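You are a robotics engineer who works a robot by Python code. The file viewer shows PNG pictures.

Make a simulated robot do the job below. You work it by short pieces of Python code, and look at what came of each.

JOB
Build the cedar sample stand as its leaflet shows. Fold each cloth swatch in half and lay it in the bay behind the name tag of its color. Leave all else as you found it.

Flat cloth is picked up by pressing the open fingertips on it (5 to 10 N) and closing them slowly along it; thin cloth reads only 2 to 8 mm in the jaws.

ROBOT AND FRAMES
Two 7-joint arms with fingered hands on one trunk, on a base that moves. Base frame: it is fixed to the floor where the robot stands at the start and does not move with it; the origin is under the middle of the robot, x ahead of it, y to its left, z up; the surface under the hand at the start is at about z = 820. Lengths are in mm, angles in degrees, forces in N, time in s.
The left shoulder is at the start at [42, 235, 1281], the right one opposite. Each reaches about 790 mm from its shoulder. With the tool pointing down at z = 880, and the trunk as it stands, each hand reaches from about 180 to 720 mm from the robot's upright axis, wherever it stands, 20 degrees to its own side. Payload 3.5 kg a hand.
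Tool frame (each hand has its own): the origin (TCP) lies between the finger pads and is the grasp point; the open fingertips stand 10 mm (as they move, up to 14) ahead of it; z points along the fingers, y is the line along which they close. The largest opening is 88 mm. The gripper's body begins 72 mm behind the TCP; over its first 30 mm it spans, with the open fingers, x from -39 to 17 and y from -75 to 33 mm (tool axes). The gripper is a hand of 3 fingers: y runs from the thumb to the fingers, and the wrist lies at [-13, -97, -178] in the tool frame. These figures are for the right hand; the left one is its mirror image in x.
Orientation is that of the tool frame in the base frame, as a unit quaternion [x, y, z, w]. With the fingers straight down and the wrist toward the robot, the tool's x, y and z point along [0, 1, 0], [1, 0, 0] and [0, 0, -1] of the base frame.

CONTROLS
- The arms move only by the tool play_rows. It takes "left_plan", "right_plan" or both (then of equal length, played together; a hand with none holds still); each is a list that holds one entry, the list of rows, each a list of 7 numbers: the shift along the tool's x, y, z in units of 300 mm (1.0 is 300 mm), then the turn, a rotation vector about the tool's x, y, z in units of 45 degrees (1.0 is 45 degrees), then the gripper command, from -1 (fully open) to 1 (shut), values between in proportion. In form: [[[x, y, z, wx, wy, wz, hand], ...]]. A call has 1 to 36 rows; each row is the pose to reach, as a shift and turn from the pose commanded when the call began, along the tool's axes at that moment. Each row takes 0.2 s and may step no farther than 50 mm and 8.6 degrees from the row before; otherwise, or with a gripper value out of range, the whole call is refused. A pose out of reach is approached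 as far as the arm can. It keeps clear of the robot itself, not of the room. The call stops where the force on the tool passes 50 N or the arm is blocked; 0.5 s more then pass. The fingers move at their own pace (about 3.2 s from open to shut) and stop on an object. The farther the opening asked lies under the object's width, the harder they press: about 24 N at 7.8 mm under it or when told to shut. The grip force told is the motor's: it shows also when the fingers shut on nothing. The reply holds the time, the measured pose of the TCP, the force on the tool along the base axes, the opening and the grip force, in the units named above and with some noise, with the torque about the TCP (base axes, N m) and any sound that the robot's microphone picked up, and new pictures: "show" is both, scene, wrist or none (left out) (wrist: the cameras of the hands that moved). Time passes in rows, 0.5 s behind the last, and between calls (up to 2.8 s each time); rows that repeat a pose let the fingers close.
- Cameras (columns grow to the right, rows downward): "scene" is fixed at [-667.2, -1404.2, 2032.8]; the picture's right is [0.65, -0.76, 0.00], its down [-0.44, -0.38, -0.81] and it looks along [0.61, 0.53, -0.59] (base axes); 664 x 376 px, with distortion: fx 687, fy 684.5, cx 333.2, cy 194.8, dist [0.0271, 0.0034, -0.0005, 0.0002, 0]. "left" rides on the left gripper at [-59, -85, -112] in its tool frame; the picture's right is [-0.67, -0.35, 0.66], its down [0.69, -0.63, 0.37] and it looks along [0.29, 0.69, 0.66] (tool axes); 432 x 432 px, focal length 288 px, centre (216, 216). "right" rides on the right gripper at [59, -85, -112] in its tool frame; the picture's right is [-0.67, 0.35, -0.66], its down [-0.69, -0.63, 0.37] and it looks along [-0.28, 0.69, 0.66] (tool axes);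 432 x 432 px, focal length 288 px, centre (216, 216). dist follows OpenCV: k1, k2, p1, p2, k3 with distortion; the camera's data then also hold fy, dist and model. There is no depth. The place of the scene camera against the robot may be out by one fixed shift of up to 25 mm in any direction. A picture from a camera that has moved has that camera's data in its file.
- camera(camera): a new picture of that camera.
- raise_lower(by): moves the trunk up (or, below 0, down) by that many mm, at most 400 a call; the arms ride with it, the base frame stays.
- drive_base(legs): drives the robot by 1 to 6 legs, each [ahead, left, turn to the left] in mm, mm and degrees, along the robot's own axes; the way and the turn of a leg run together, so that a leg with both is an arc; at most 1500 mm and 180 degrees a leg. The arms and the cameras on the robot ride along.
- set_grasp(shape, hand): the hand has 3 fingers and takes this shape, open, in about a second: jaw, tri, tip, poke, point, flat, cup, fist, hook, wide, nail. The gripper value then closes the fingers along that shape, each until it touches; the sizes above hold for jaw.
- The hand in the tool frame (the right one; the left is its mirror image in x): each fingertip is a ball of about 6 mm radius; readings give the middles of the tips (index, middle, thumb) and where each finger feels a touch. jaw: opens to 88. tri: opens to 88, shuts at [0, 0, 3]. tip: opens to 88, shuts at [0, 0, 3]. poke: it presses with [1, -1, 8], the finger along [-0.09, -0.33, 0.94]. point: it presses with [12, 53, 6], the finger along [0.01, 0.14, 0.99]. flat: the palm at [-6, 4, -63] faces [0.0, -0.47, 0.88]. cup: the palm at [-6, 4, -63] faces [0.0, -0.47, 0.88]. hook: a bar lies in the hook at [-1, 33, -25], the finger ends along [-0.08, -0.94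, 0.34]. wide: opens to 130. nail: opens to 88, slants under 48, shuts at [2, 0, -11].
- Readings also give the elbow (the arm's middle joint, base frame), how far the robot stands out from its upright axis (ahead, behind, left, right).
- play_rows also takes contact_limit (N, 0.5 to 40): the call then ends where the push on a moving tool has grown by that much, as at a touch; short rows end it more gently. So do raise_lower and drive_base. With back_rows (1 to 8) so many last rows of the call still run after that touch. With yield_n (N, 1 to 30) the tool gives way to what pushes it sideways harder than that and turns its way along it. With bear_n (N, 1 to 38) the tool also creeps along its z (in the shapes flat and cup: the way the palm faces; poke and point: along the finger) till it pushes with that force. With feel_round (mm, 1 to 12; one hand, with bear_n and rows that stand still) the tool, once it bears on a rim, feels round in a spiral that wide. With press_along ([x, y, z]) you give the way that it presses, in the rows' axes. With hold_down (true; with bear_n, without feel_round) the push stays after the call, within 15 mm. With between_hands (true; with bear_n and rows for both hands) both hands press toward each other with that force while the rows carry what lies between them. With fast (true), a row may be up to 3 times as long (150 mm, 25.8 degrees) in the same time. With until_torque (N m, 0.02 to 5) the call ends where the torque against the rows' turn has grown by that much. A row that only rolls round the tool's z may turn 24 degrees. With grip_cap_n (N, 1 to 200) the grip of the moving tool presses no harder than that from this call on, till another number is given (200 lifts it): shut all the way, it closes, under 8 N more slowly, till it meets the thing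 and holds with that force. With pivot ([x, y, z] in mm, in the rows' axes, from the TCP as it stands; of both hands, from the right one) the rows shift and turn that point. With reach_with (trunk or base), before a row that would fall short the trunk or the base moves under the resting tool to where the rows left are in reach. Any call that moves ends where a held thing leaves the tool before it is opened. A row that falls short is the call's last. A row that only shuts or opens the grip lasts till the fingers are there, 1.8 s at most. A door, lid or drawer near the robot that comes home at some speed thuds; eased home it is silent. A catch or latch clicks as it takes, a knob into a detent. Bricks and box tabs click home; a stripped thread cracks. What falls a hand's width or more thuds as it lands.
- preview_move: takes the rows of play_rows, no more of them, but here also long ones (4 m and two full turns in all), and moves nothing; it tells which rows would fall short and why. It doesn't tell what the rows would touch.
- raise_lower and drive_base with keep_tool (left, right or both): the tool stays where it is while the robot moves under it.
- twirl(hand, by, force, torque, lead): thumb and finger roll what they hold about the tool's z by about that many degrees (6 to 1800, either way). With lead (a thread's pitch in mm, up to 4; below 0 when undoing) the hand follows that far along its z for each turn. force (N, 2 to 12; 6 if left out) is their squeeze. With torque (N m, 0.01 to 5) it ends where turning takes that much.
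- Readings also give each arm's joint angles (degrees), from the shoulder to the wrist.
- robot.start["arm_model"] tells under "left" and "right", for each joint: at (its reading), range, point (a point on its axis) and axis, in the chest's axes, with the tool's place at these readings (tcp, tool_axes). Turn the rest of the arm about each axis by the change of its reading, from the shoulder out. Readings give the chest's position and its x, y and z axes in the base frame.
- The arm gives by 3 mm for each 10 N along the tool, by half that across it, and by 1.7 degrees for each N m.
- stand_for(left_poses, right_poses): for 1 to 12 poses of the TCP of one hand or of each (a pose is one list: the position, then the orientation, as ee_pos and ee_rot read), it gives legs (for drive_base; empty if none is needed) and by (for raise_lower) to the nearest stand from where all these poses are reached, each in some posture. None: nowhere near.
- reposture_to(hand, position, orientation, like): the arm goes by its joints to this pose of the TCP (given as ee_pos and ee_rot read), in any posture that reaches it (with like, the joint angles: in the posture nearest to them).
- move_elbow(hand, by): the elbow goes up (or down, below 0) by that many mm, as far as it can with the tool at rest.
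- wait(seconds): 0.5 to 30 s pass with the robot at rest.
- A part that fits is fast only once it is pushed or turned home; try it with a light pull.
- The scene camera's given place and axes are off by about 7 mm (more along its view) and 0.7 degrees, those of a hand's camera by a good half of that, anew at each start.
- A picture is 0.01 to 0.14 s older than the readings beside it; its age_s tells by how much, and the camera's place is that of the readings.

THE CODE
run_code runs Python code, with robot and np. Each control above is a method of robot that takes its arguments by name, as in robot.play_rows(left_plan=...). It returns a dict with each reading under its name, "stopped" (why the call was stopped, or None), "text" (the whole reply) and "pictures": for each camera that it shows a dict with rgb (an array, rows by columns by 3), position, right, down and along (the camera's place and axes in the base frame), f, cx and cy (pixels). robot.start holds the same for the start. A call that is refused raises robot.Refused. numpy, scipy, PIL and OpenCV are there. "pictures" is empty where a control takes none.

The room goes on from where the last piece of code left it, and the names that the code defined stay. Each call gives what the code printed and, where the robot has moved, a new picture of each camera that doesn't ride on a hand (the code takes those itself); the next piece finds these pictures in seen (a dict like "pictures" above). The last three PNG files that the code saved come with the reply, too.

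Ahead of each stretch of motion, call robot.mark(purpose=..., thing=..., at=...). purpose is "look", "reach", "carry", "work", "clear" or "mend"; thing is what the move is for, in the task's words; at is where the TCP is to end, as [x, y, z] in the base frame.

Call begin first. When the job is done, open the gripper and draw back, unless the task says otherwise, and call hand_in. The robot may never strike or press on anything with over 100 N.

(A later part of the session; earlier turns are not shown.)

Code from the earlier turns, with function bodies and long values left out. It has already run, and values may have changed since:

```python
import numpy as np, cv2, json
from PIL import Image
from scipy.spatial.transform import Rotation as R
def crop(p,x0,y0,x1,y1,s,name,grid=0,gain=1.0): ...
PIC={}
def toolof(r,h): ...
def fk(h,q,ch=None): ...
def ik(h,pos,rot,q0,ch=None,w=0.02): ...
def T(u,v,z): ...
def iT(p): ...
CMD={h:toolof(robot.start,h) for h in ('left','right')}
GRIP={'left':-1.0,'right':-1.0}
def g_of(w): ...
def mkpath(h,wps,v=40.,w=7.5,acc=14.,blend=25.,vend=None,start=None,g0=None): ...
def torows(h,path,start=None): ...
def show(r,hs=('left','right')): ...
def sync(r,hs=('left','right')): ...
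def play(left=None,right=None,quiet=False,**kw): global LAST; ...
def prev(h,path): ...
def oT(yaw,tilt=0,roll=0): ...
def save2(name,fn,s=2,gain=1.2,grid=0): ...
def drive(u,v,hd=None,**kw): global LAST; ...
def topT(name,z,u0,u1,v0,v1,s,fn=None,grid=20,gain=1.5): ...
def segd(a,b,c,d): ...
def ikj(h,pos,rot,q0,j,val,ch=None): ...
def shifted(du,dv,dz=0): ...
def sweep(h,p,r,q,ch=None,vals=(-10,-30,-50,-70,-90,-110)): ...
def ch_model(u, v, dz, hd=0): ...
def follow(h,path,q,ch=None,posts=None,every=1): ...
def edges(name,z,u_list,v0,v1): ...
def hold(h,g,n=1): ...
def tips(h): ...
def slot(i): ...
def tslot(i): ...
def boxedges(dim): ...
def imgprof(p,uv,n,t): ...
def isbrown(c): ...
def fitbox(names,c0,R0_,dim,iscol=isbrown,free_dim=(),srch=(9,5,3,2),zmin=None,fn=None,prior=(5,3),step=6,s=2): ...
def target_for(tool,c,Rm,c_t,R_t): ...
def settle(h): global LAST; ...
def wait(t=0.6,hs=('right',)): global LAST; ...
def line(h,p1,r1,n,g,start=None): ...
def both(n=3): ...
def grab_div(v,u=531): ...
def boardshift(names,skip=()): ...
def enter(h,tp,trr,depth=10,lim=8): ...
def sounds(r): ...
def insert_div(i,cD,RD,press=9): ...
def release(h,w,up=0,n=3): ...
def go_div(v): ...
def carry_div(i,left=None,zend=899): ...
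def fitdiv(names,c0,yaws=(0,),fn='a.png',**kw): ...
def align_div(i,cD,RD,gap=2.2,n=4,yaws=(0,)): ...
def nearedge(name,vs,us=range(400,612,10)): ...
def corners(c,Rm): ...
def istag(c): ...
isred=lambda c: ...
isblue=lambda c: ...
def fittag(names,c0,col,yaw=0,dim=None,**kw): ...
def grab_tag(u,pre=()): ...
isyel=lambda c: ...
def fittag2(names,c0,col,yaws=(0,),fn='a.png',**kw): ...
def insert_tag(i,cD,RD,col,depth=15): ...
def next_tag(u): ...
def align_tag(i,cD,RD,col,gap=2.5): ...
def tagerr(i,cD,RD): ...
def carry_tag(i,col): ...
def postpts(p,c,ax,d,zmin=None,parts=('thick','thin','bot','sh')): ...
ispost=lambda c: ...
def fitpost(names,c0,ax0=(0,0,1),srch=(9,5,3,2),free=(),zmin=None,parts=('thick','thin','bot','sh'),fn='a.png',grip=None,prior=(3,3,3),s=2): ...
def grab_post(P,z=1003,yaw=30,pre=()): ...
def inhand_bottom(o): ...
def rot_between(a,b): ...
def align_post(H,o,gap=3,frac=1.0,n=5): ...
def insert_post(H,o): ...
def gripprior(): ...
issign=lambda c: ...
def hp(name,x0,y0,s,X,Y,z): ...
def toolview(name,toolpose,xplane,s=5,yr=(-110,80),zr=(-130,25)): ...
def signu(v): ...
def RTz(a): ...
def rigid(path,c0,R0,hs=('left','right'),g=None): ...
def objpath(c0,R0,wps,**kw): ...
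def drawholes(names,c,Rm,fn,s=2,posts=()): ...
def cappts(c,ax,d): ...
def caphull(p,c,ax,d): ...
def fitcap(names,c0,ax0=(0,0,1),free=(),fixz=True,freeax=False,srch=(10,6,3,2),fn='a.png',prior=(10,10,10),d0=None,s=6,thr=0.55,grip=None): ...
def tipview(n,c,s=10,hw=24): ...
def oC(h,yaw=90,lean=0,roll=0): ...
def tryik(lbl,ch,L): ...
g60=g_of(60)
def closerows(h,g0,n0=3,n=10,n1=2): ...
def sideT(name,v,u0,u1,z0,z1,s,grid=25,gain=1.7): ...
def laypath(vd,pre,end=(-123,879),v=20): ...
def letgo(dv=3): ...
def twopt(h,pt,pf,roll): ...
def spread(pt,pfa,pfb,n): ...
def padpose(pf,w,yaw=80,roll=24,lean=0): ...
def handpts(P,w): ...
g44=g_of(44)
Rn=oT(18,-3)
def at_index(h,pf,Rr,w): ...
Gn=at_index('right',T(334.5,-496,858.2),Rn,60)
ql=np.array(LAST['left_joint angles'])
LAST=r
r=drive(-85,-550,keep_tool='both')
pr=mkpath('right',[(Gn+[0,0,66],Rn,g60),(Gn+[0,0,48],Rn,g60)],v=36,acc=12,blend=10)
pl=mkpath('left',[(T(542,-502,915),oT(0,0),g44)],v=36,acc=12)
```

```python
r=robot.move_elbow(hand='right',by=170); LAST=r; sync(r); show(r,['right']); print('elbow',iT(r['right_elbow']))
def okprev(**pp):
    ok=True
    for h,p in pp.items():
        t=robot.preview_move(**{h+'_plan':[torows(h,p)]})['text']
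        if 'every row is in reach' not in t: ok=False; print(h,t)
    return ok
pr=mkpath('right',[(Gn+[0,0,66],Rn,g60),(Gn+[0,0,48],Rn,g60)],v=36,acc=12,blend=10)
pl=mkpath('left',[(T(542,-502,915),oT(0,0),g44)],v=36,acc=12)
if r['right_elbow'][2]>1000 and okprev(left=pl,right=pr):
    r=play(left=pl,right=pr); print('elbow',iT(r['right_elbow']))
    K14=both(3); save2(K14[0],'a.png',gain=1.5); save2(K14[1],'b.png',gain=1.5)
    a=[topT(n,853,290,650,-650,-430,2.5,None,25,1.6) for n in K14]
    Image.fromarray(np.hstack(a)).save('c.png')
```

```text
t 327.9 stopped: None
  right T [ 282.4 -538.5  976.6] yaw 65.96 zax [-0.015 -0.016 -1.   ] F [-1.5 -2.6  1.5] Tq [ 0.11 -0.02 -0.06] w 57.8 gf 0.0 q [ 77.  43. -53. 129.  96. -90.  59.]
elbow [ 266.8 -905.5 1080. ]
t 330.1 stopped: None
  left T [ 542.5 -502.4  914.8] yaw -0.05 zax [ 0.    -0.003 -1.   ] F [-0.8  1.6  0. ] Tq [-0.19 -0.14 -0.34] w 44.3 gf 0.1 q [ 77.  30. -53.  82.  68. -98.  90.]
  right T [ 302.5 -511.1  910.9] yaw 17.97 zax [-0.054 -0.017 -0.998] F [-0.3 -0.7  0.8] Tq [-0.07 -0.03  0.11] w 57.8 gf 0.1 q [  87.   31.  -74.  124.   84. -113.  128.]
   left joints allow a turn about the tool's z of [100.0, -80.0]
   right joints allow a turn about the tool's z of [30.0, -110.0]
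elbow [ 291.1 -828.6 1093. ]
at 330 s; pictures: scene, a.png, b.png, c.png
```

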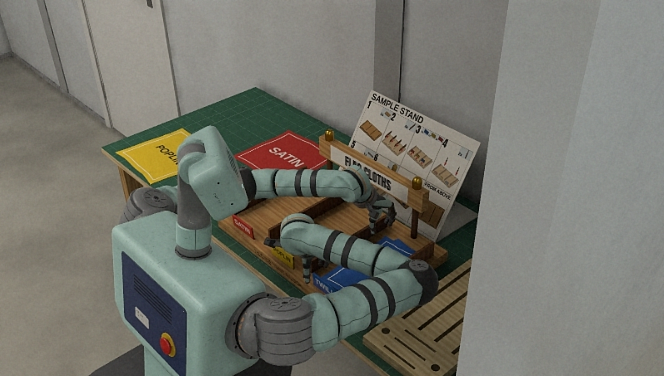

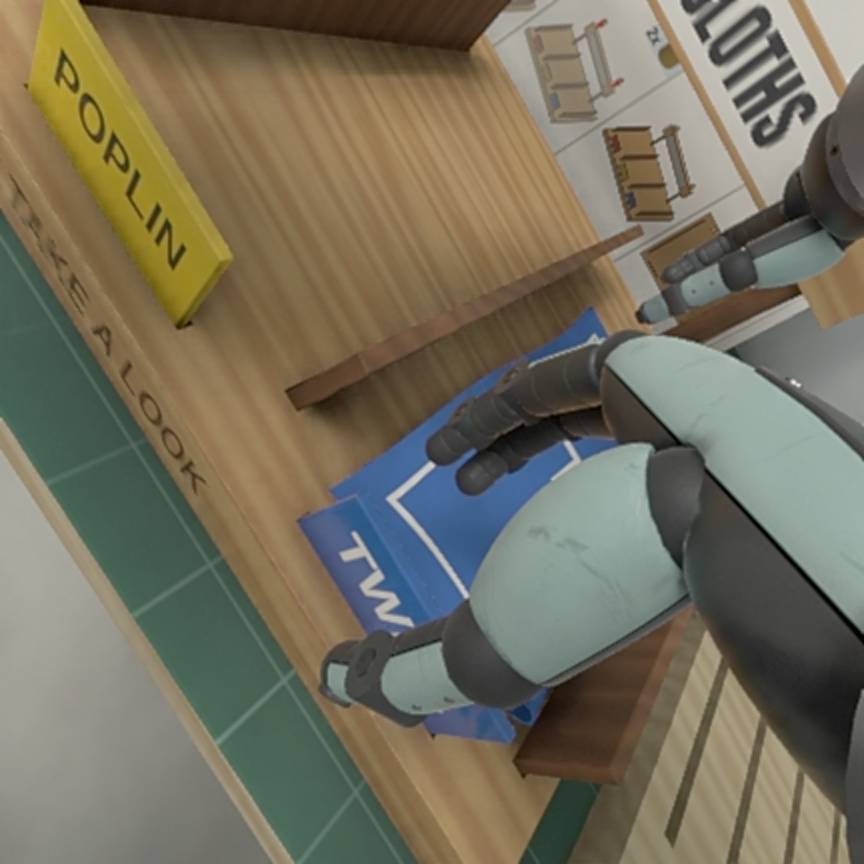

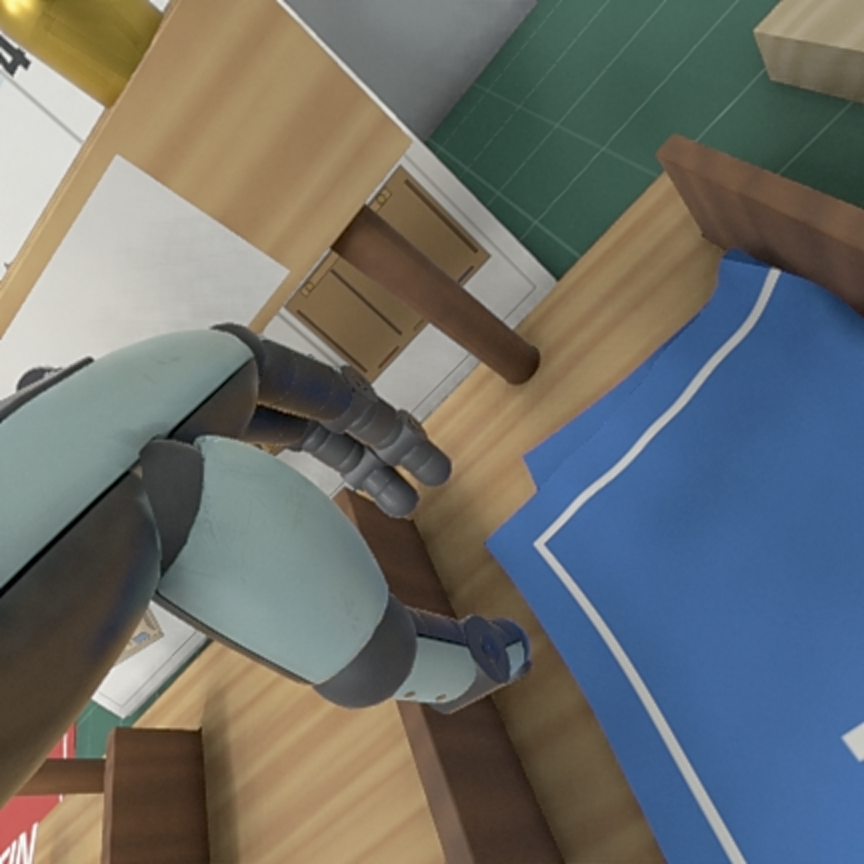

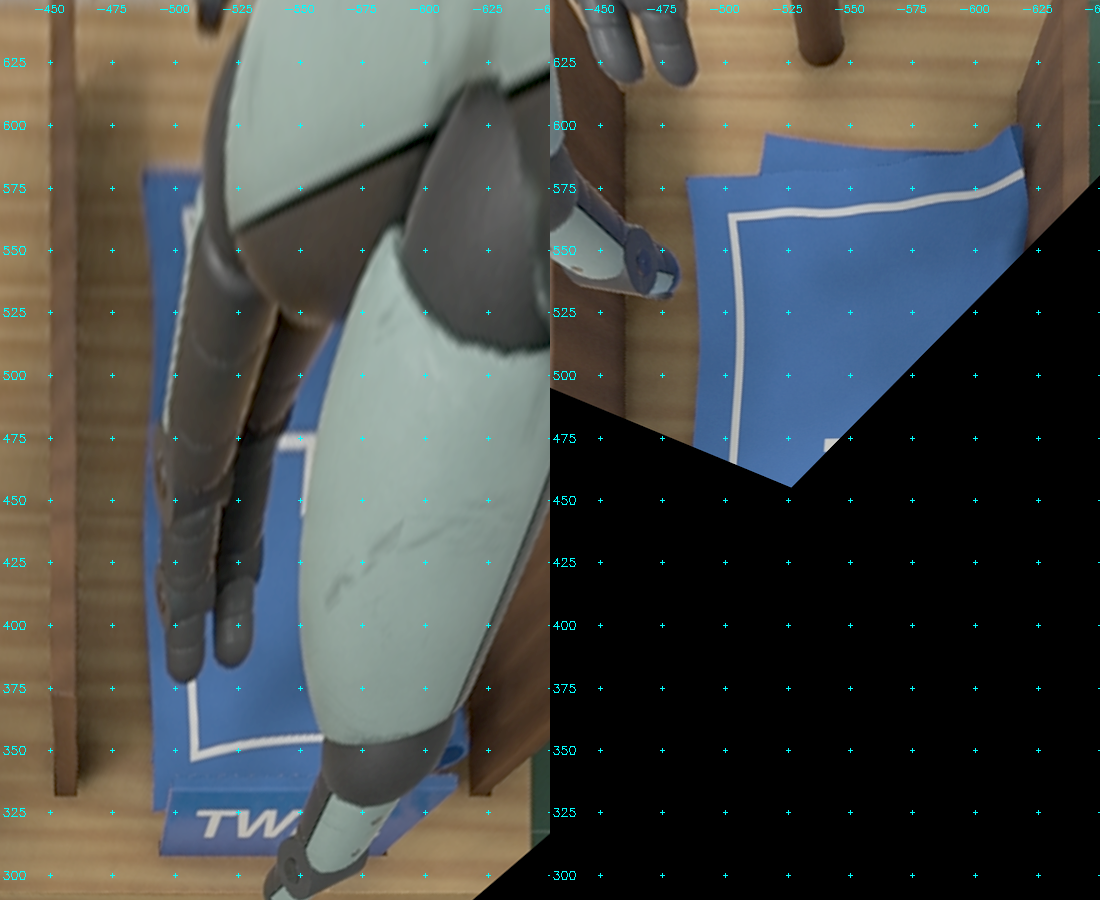

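```python
sync(LAST)
Rn2=R.from_rotvec(T(np.radians(-6),0,0))*Rn
Gn2=at_index('right',T(334,-496.5,859.5),Rn2,58); handpts((Gn2,Rn2),58)
r=play(right=mkpath('right',[(Gn2+[0,0,20],Rn2,GRIP['right']),(Gn2,Rn2,GRIP['right'])],v=16,acc=7,blend=5))
r=play(right=hold('right',GRIP['right'],5),bear_n=4)
p,rr=toolof(r,'right'); print([iT(p+rr.apply(t)) for t in r['right_fingertips']], r.get('right_touch'))
if not r.get('right_touch'):
    r=play(right=line('right',CMD['right'][0]+T(0.5,19,0),CMD['right'][1],5,GRIP['right']))
K15=both(3); save2(K15[0],'a.png',gain=1.5)
a=[topT(n,853,290,650,-650,-430,2.5,None,25,1.6) for n in K15]
Image.fromarray(np.hstack(a)).save('c.png')
```

```text
index [ 334.3 -496.4  859.5]
   middle [ 338.6 -509.7  860.9]
   thumb [ 269.9 -522.   866.8]
   nail [ 266.3 -522.9  858.6]
   PIPout [ 350.3 -488.2  887.9]
   prox44 [ 353.2 -486.1  898.6]
   flange [ 248.6 -529.   996.8]
   wrist [ 223.7 -531.3 1051.8]
   cam [ 209.6 -467.6  978.2]
t 331.7 stopped: None
  right T [ 303.5 -511.1  866.3] yaw 17.67 zax [-0.049 -0.116 -0.992] F [-1.4  0.1  1.6] Tq [-0.19  0.12  0.02] w 57.8 gf 0.1 q [  85.   26.  -80.  119.   81. -114.  128.]
   right joints allow a turn about the tool's z of [30.0, -110.0]
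t 333.2 stopped: None
  right T [ 302.8 -511.4  865.9] yaw 17.68 zax [-0.045 -0.113 -0.993] F [-3.  -1.6  5.6] Tq [ 0.17 -0.33  0.15] w 60.5 gf 0.0 q [  85.   26.  -80.  119.   81. -114.  128.]
   left_mean force [-0.52, 2.07, 0.16]
   right_mean force [-1.54, -1.03, 3.51]
   right joints allow a turn about the tool's z of [30.0, -110.0]
[array([ 335.8, -495. ,  859. ]), array([ 339.9, -509.5,  861.2]), array([ 268.1, -522.9,  867. ])] None
t 334.7 stopped: None
  right T [ 303.4 -492.6  865.6] yaw 17.52 zax [-0.047 -0.115 -0.992] F [-0.6 -3.2  4.3] Tq [ 0.38 -0.18  0.23] w 59.7 gf 0.0 q [  86.   23.  -80.  115.   82. -114.  128.]
   right joints allow a turn about the tool's z of [30.0, -110.0]
at 335 s; pictures: scene, a.png, c.png
```

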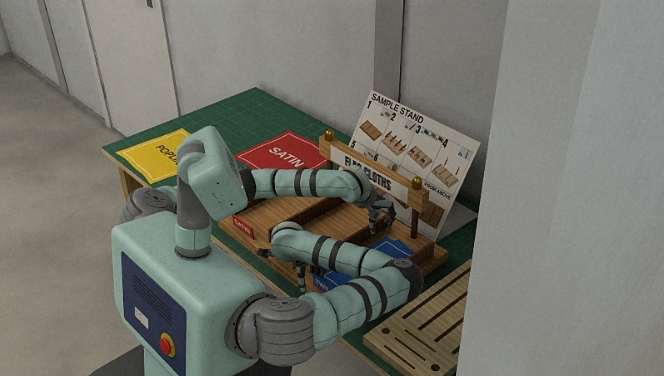

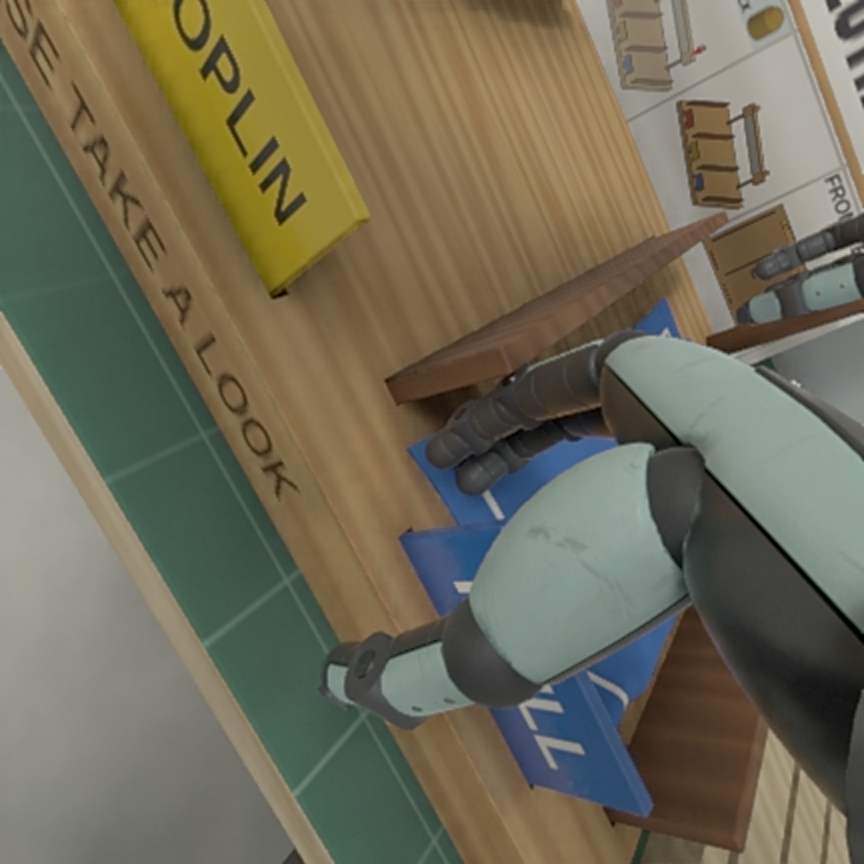

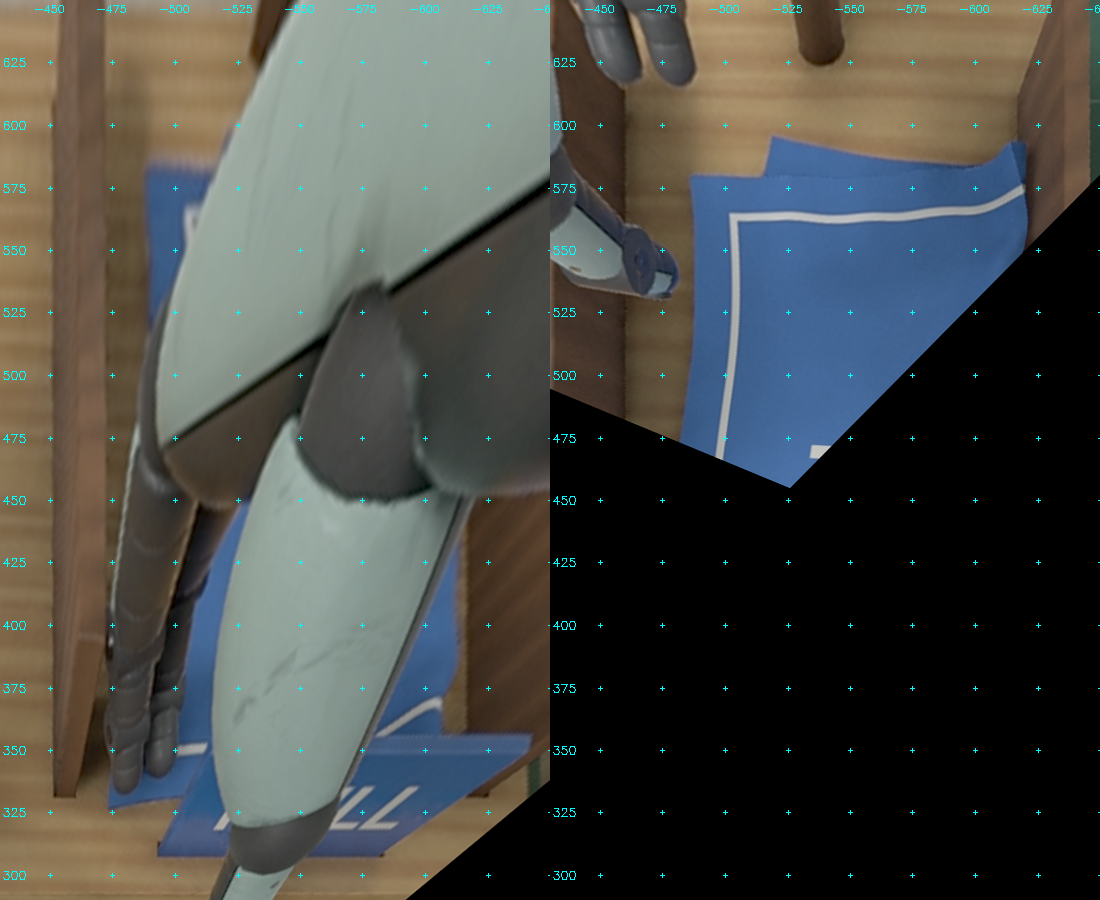

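```python
sync(LAST)
Rp=oT(2,0)
pr=mkpath('right',[(CMD['right'][0]+T(0,-2,50),oT(14,-2),g60),(T(366,-484,918),Rp,g44)],v=24,acc=10,blend=10)
GL=T(541,-501,863.5)
pl=mkpath('left',[(GL+[0,0,20],oT(0,0),g44),(GL,oT(0,0),g44)],v=16,acc=7,blend=5)
if okprev(left=pl,right=pr):
    r=play(left=pl,right=pr)
    r=play(left=hold('left',g44,5),bear_n=7)
    p,rr=toolof(r,'left'); print([iT(p+rr.apply(t)) for t in r['left_fingertips']], r.get('left_touch'))
    K16=both(3); save2(K16[0],'a.png',gain=1.5); save2(K16[1],'b.png',gain=1.5)
    a=[topT(n,853,290,650,-650,-430,2.5,None,25,1.6) for n in K16]
    Image.fromarray(np.hstack(a)).save('c.png')
```

```text
t 337.1 stopped: None
  left T [ 541.3 -501.   863.2] yaw -0.14 zax [ 0.    -0.003 -1.   ] F [-0.5  1.6  1.1] Tq [-0.15 -0.1  -0.14] w 44.3 gf 0.1 q [ 73.  28. -56.  79.  62. -91.  88.]
  right T [ 366.  -484.   916.2] yaw 2.13 zax [-0.004 -0.005 -1.   ] F [-1.1 -1.3  0.9] Tq [ 0.11 -0.1   0.08] w 44.0 gf 0.2 q [  92.   24.  -76.  107.   86. -116.  137.]
   left joints allow a turn about the tool's z of [90.0, -30.0]
   right joints allow a turn about the tool's z of [30.0, -90.0]
t 338.6 stopped: None
  left T [ 541.  -501.9  863. ] yaw -0.30 zax [-0.004  0.001 -1.   ] F [0.6 2.8 7.8] Tq [-0.13  0.24 -0.28] w 44.3 gf 0.0 q [ 73.  28. -56.  79.  62. -91.  88.]
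   left_mean force [0.42, 2.41, 6.58]
   right_mean force [-1.24, -1.25, 0.84]
   left joints allow a turn about the tool's z of [90.0, -20.0]
[array([ 568.8, -507.8,  858.8]), array([ 568.9, -492.6,  859.4]), array([ 512.9, -501.2,  860.3])] None
at 339 s; pictures: scene, a.png, b.png, c.png
```

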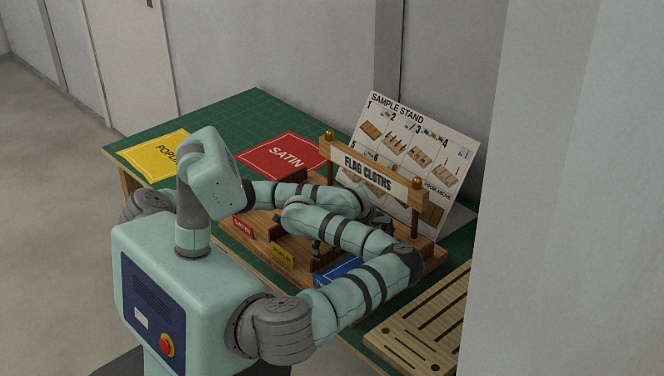

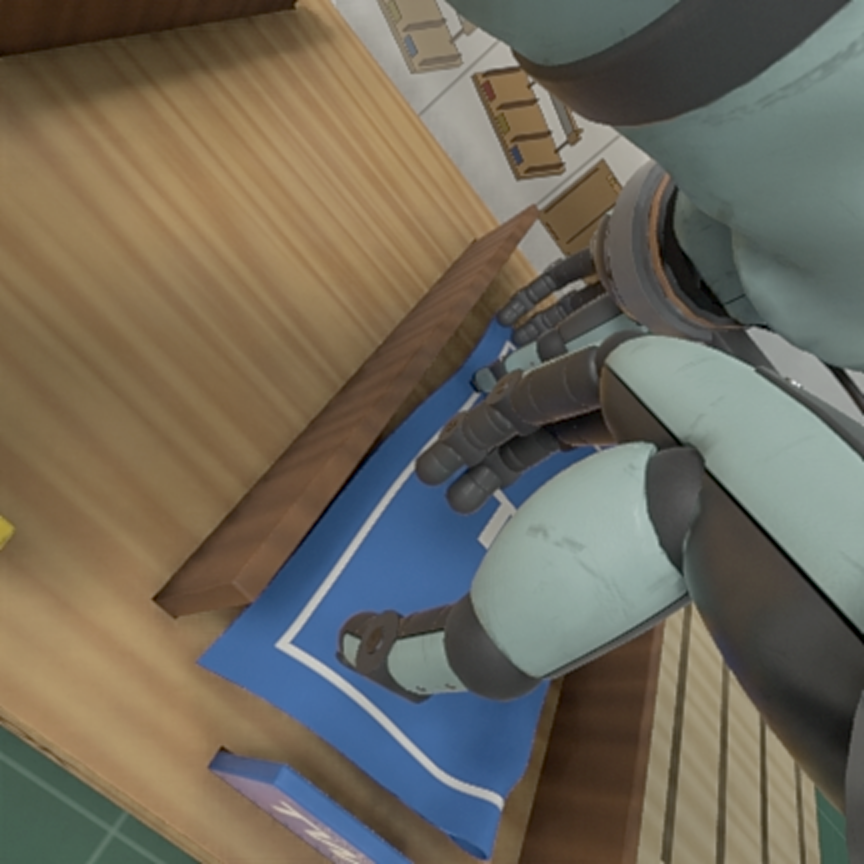

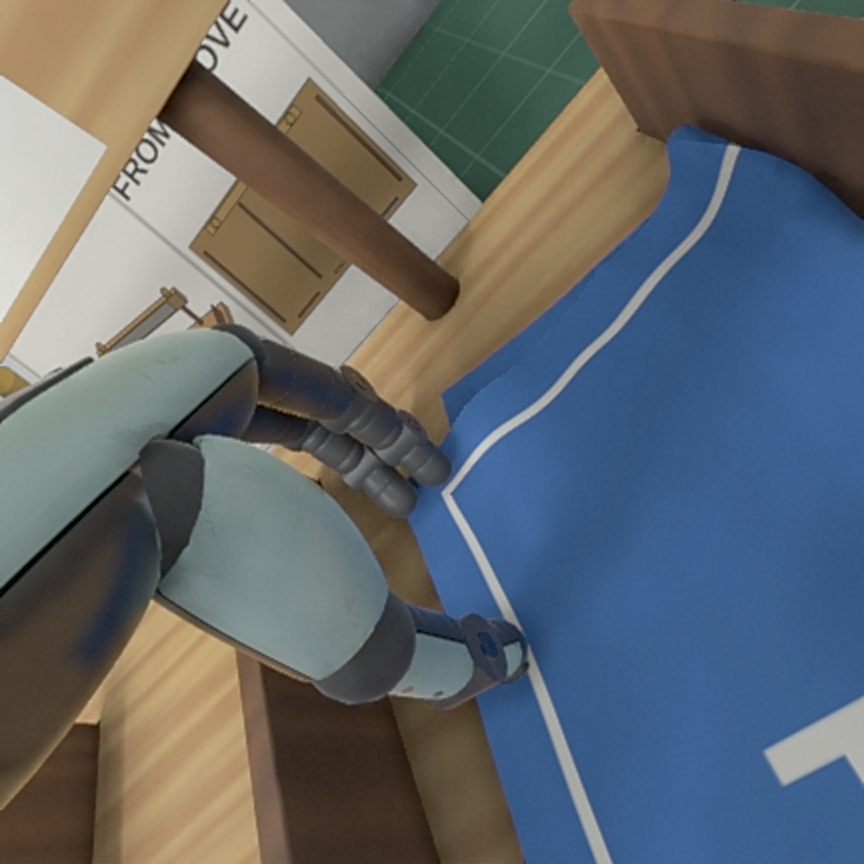

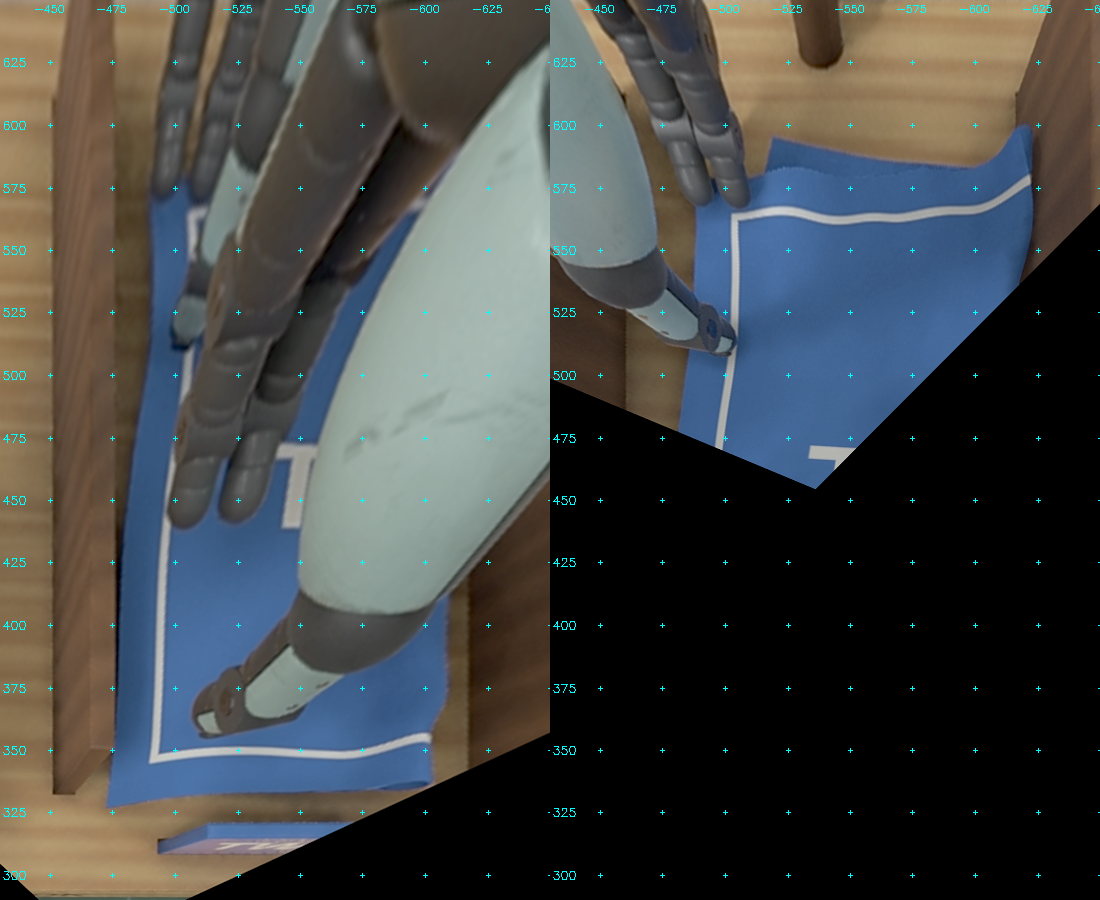

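```python
p0,r0=CMD['left']
pl=[(p0+T(-6*min(1,(i+1)/9),0,0),r0,float(g44+(1-g44)*min(1,(i+1)/9))) for i in range(11)]
r=play(left=pl,bear_n=7); tips('left')
K17=both(2); save2(K17[1],'b.png',gain=1.5)
if 0.5<r['left_gripper_width']<10:
    sync(LAST,['left'])
    r=play(left=mkpath('left',[(CMD['left'][0]+T(0,0,12),r0,1),(CMD['left'][0]+T(-8,-6,45),r0,1)],v=12,acc=5,blend=6))
    K18=both(2); save2(K18[0],'a.png',gain=1.5); save2(K18[1],'c.png',gain=1.5)
```

```text
t 343.5 stopped: None
  left T [ 536.1 -500.8  860.8] yaw -0.14 zax [ 0.006  0.    -1.   ] F [0.1 3.2 7.7] Tq [-0.2  -0.2  -0.33] w 5.7 gf 24.2 q [ 72.  29. -56.  81.  61. -92.  89.]
   left_mean force [0.66, 1.83, 7.93]
   right_mean force [-0.63, -0.88, 0.54]
   left joints allow a turn about the tool's z of [100.0, -20.0]
left tips [[-7.0, 5.8, 1.8], [9.1, 9.3, 2.1], [1.6, 1.1, -0.1]] []
t 345.1 stopped: None
  left T [ 527.9 -507.7  903. ] yaw -0.14 zax [-0.01   0.001 -1.   ] F [-0.5  1.7  0.2] Tq [-0.1  -0.03 -0.37] w 5.1 gf 23.9 q [  75.   30.  -53.   84.   68. -100.   92.]
   left joints allow a turn about the tool's z of [100.0, -50.0]
at 345 s; pictures: scene, b.png, a.png, c.png
```

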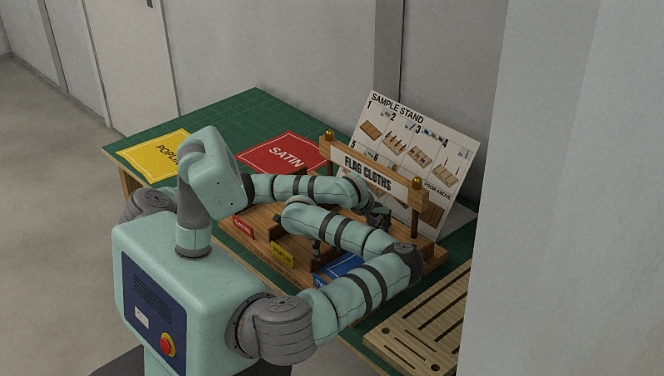

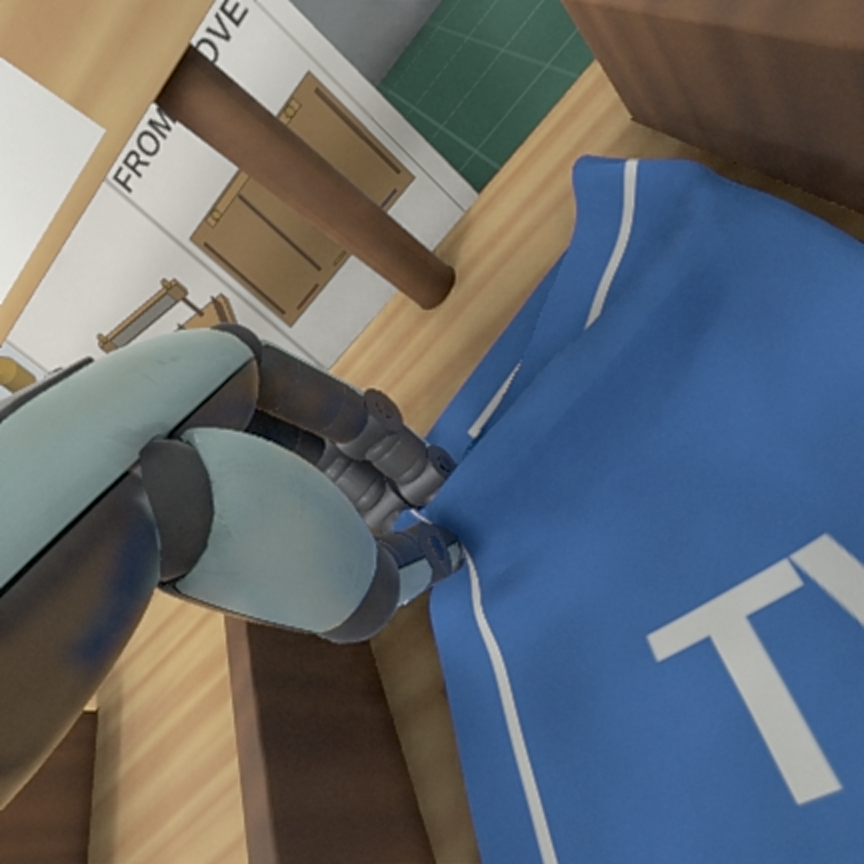

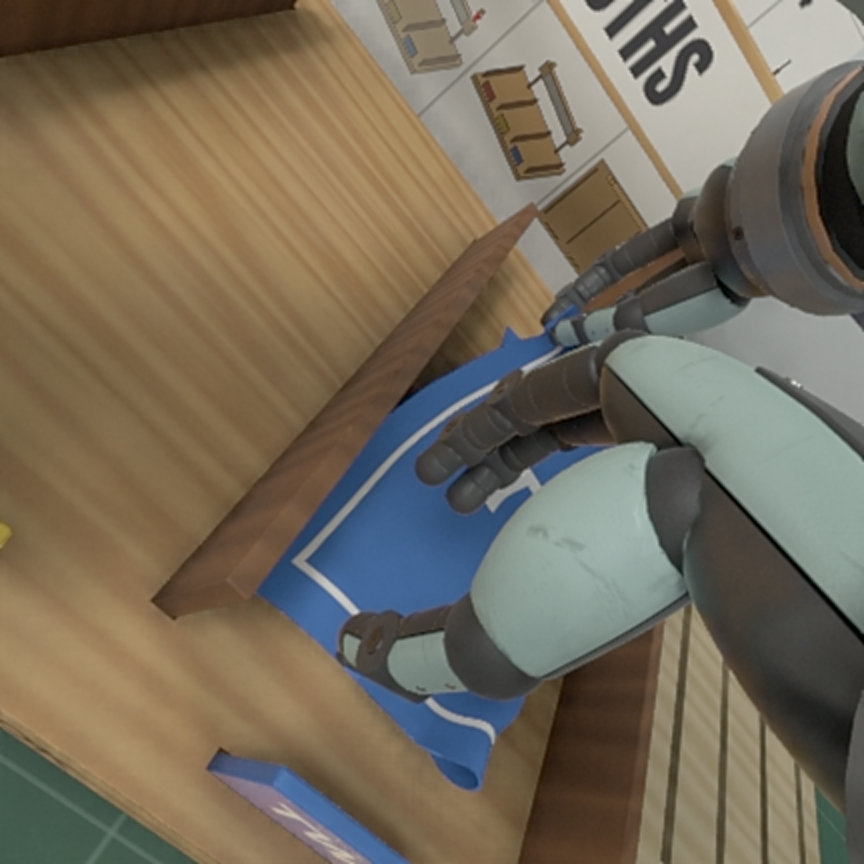

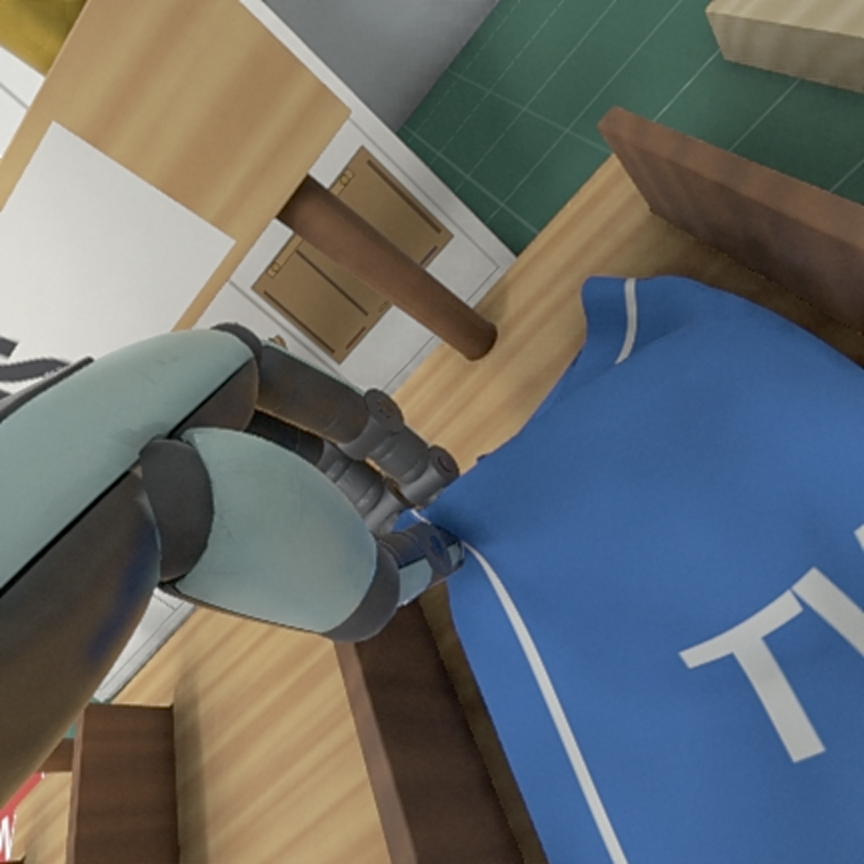

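```python
a=[topT(n,853,290,650,-650,-430,2.5,None,25,1.6) for n in K18]
Image.fromarray(np.hstack(a)).save('a.png')
crop(PIC[K18[0]],110,140,310,400,4,'b.png',0,1.9)
```

```text
at 345 s; pictures: a.png, b.png
```

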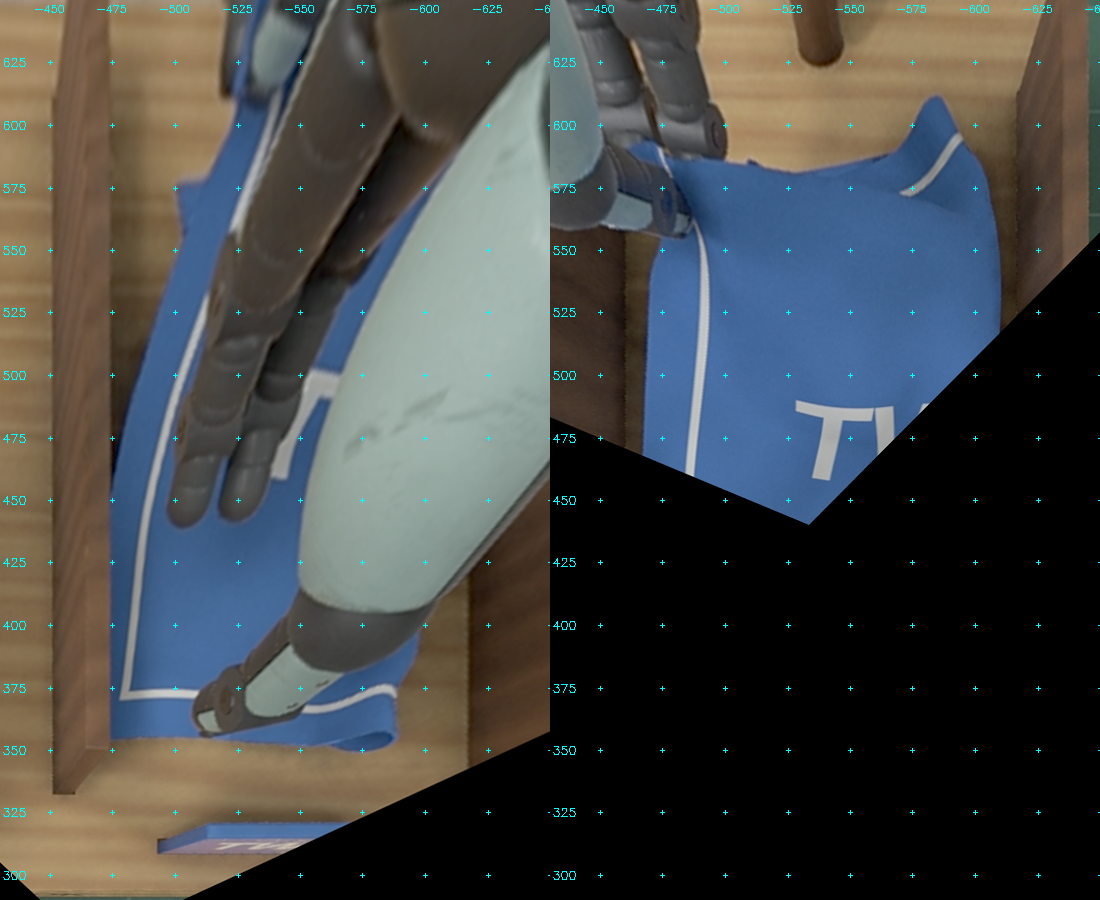

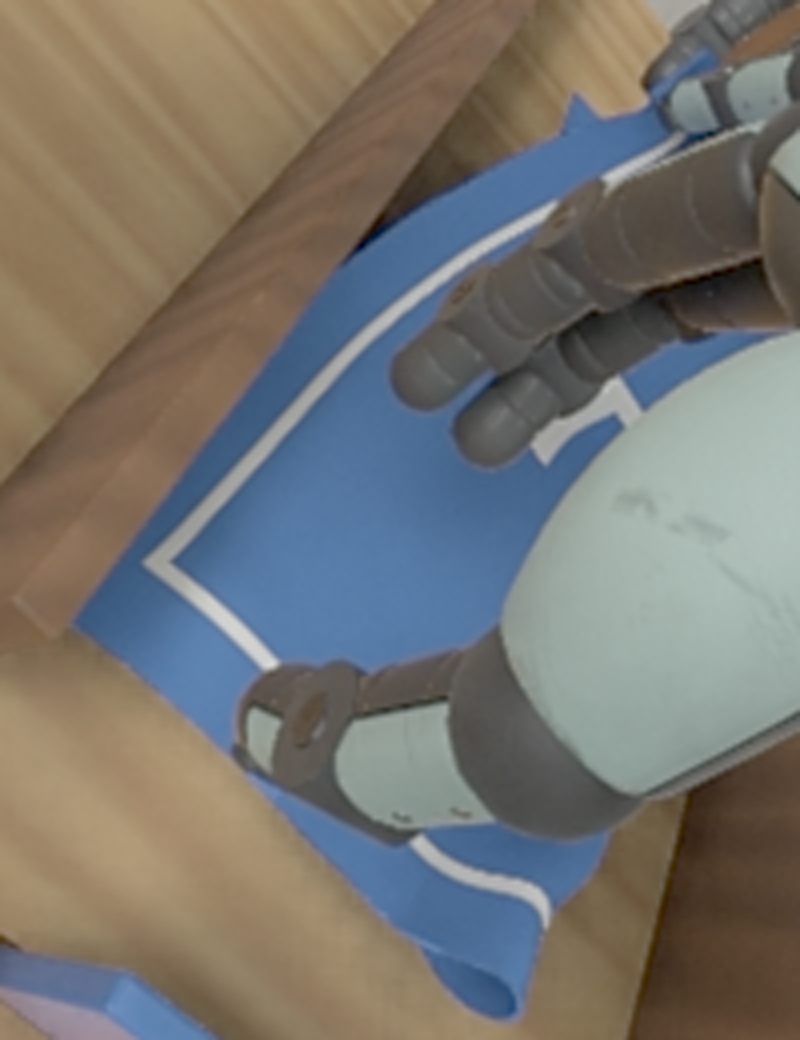

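```python
sync(LAST)
g34=g_of(34)
Ra=oT(-3,0); Ga=at_index('right',T(400,-471.5,860.5),Ra,34); handpts((Ga,Ra),34)
pr=mkpath('right',[(Ga+[0,0,30],Ra,g34),(Ga,Ra,g34)],v=16,acc=7,blend=6)
pl=mkpath('left',[(T(524,-506,890),oT(0,0),1)],v=8,acc=5)
if okprev(left=pl,right=pr):
    r=play(left=pl,right=pr,contact_limit=8)
    if not r['stopped']:
        r=play(right=hold('right',g34,4),bear_n=4)
        p,rr=toolof(r,'right'); print([iT(p+rr.apply(t)) for t in r['right_fingertips']], r.get('right_touch'))
        K19=both(2); save2(K19[0],'a.png',gain=1.5)
```

```text
index [ 400.3 -471.5  860.5]
   middle [ 399.6 -485.5  860.5]
   thumb [ 354.6 -474.1  861.5]
   nail [ 351.7 -473.   853.1]
   PIPout [ 422.6 -472.7  890.5]
   prox44 [ 426.  -472.9  901.5]
   flange [ 308.7 -484.7  988.5]
   wrist [ 279.8 -483.2 1041.5]
   cam [ 295.5 -412.   975.5]
t 347.9 stopped: None
  left T [ 523.9 -505.8  890.5] yaw -0.14 zax [ 0.  0. -1.] F [1.2 1.3 1. ] Tq [-0.07  0.23 -0.22] w 5.1 gf 24.1 q [ 73.  30. -54.  86.  66. -99.  93.]
  right T [ 377.5 -475.4  864.1] yaw -2.90 zax [-0.003 -0.    -1.   ] F [ 1.2 -2.8  2. ] Tq [0.2  0.44 0.4 ] w 34.3 gf 0.1 q [  87.   19.  -79.  100.   79. -114.  139.]
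   left joints allow a turn about the tool's z of [110.0, -60.0]
   right joints allow a turn about the tool's z of [30.0, -80.0]
t 349.1 stopped: None
  right T [ 377.7 -475.2  863.1] yaw -2.90 zax [ 0.  0. -1.] F [ 0.  -4.   3.8] Tq [ 0.34 -0.11  0.32] w 35.1 gf 0.1 q [  87.   19.  -79.  100.   78. -114.  139.]
   left_mean force [1.26, 1.19, 0.98]
   right_mean force [0.42, -3.89, 2.05]
   right joints allow a turn about the tool's z of [30.0, -80.0]
[array([ 401.1, -469.9,  860.3]), array([ 400. , -486. ,  860.1]), array([ 353.5, -473.8,  861.2])] None
at 349 s; pictures: scene, a.png
```

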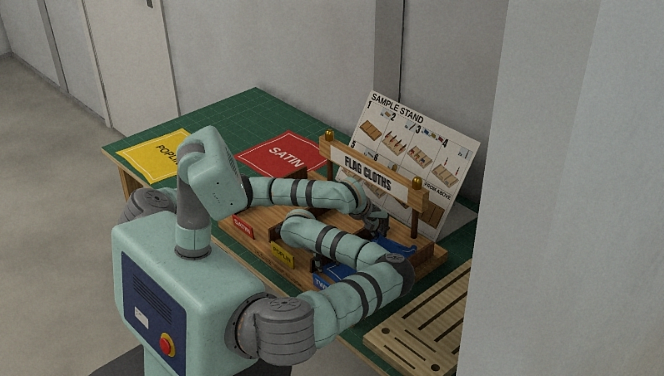

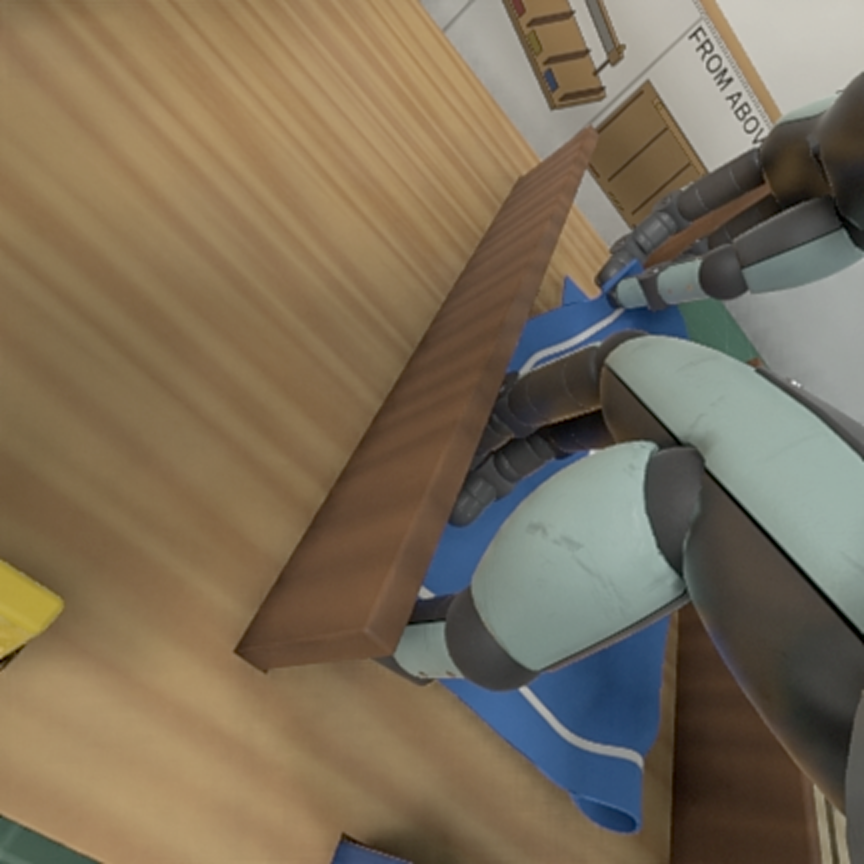

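```python
p0,r0=CMD['right']; ix=p0+r0.apply([5,22.6,3])
def about(P,pt,rv,shift=0):
    D=R.from_rotvec(rv); return pt+D.apply(P[0]-pt)+shift, D*P[1]
pr=line('right',p0+T(0,-17,-0.6),r0,4,g34,(p0-[0,0,.6],r0))
ix2=ix+T(0,-17,-0.6)
for a in (4,8,12): pr.append(about(pr[3],ix2,T(np.radians(-a),0,0),T(0,0,-0.4*a/12))+(g34,))
r=play(right=pr)
p,rr=toolof(r,'right'); print([iT(p+rr.apply(t)) for t in r['right_fingertips']], r.get('right_touch'))
K19=both(2); save2(K19[0],'a.png',gain=1.5)
topT(K19[0],853,290,650,-650,-430,2.5,'b.png',25,1.6);
```

```text
t 351.1 stopped: None
  right T [ 377.8 -490.9  863.7] yaw -3.04 zax [ 0.001 -0.207 -0.978] F [-0.5 -1.8  6.5] Tq [ 0.37 -0.03  0.22] w 33.5 gf 0.0 q [  92.   16.  -83.   95.   88. -123.  141.]
   right joints allow a turn about the tool's z of [30.0, -70.0]
[array([ 400.6, -487.7,  859.6]), array([ 400.4, -501.5,  861.3]), array([ 353.6, -489.8,  861.5])] None
at 351 s; pictures: scene, a.png, b.png
```

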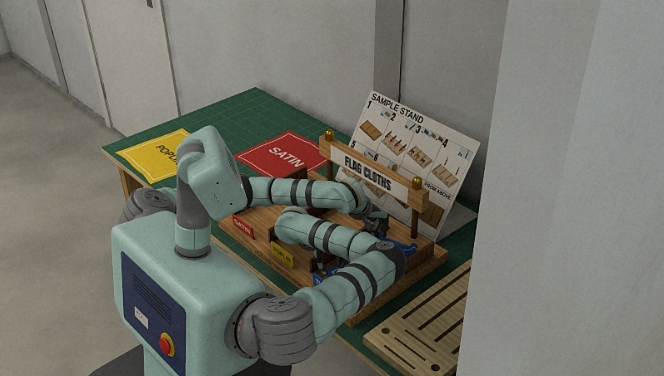

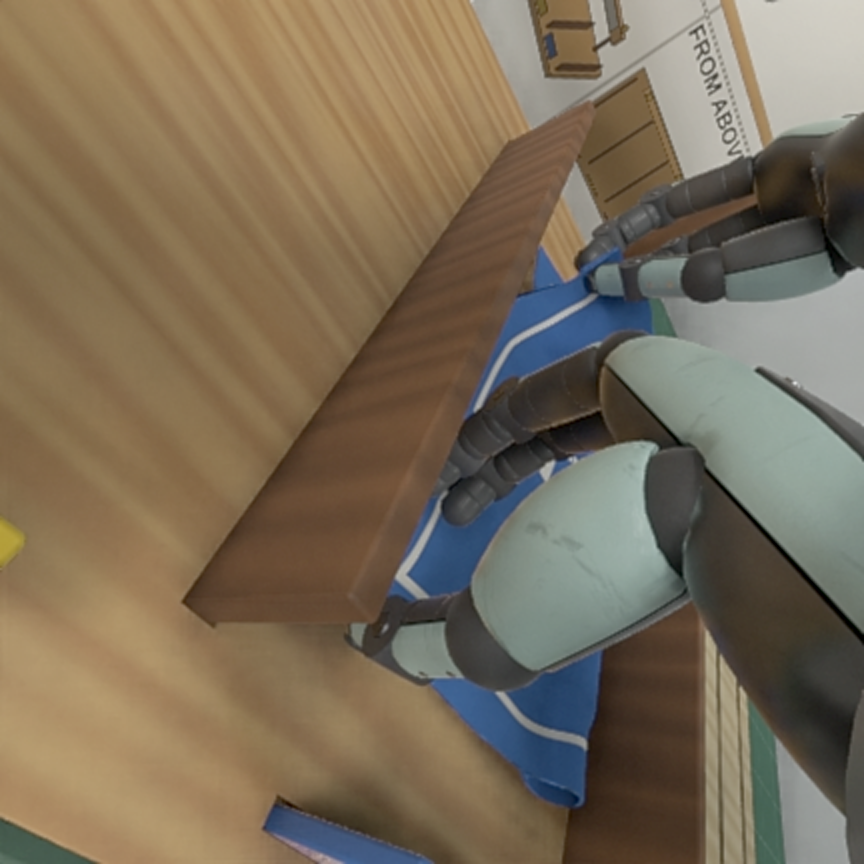

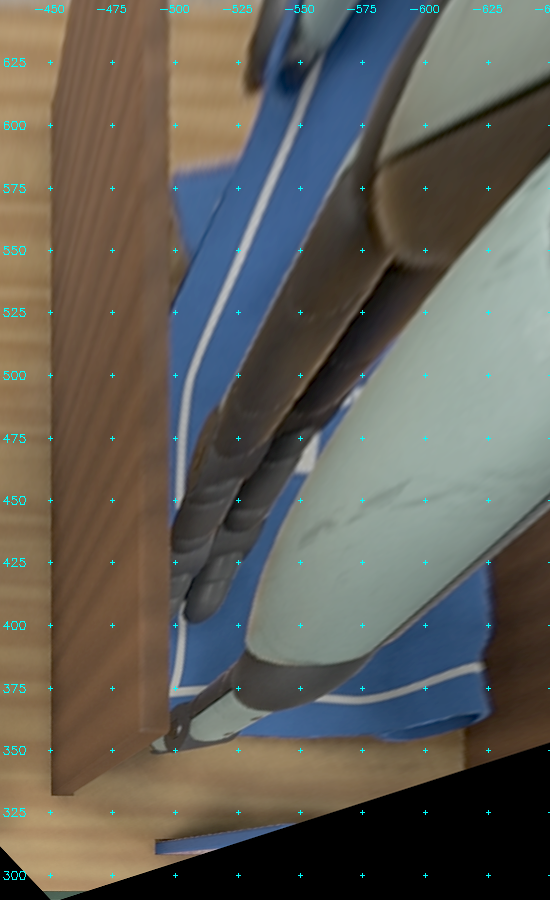

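```python
p0,r0=CMD['right']; q0_,s0=CMD['left']
fr=[min(1,(i+1)/8) for i in range(11)]
pr=[(p0+T(-10*f,0,-1.6*f),r0,float(g34+(1-g34)*f)) for f in fr]
pl=[(q0_+T(-24*min(1,1.3*f),0,0),s0,1) for f in fr]
r=play(left=pl,right=pr); tips('right')
K20=both(2); save2(K20[0],'a.png',gain=1.5)
```

```text
t 353.7 stopped: None
  left T [ 499.5 -506.   890.7] yaw -0.14 zax [ 0.  0. -1.] F [2.  2.9 0.1] Tq [-0.21  0.33 -0.32] w 5.1 gf 24.4 q [  72.   31.  -54.   92.   67. -103.   98.]
  right T [ 368.2 -491.7  863.6] yaw -2.94 zax [ 0.004 -0.207 -0.978] F [ 0.8 -2.  11.7] Tq [0.11 0.09 0.09] w 4.9 gf 24.3 q [  92.   16.  -84.   97.   90. -124.  143.]
   left_mean force [2.29, 2.67, 0.03]
   right_mean force [2.07, -2.72, 10.51]
   left joints allow a turn about the tool's z of [120.0, -50.0]
   right joints allow a turn about the tool's z of [30.0, -60.0]
right tips [[7.9, 7.8, 3.5], [-10.0, 6.1, 1.3], [2.3, -0.5, -1.0]] []
at 354 s; pictures: scene, a.png
```

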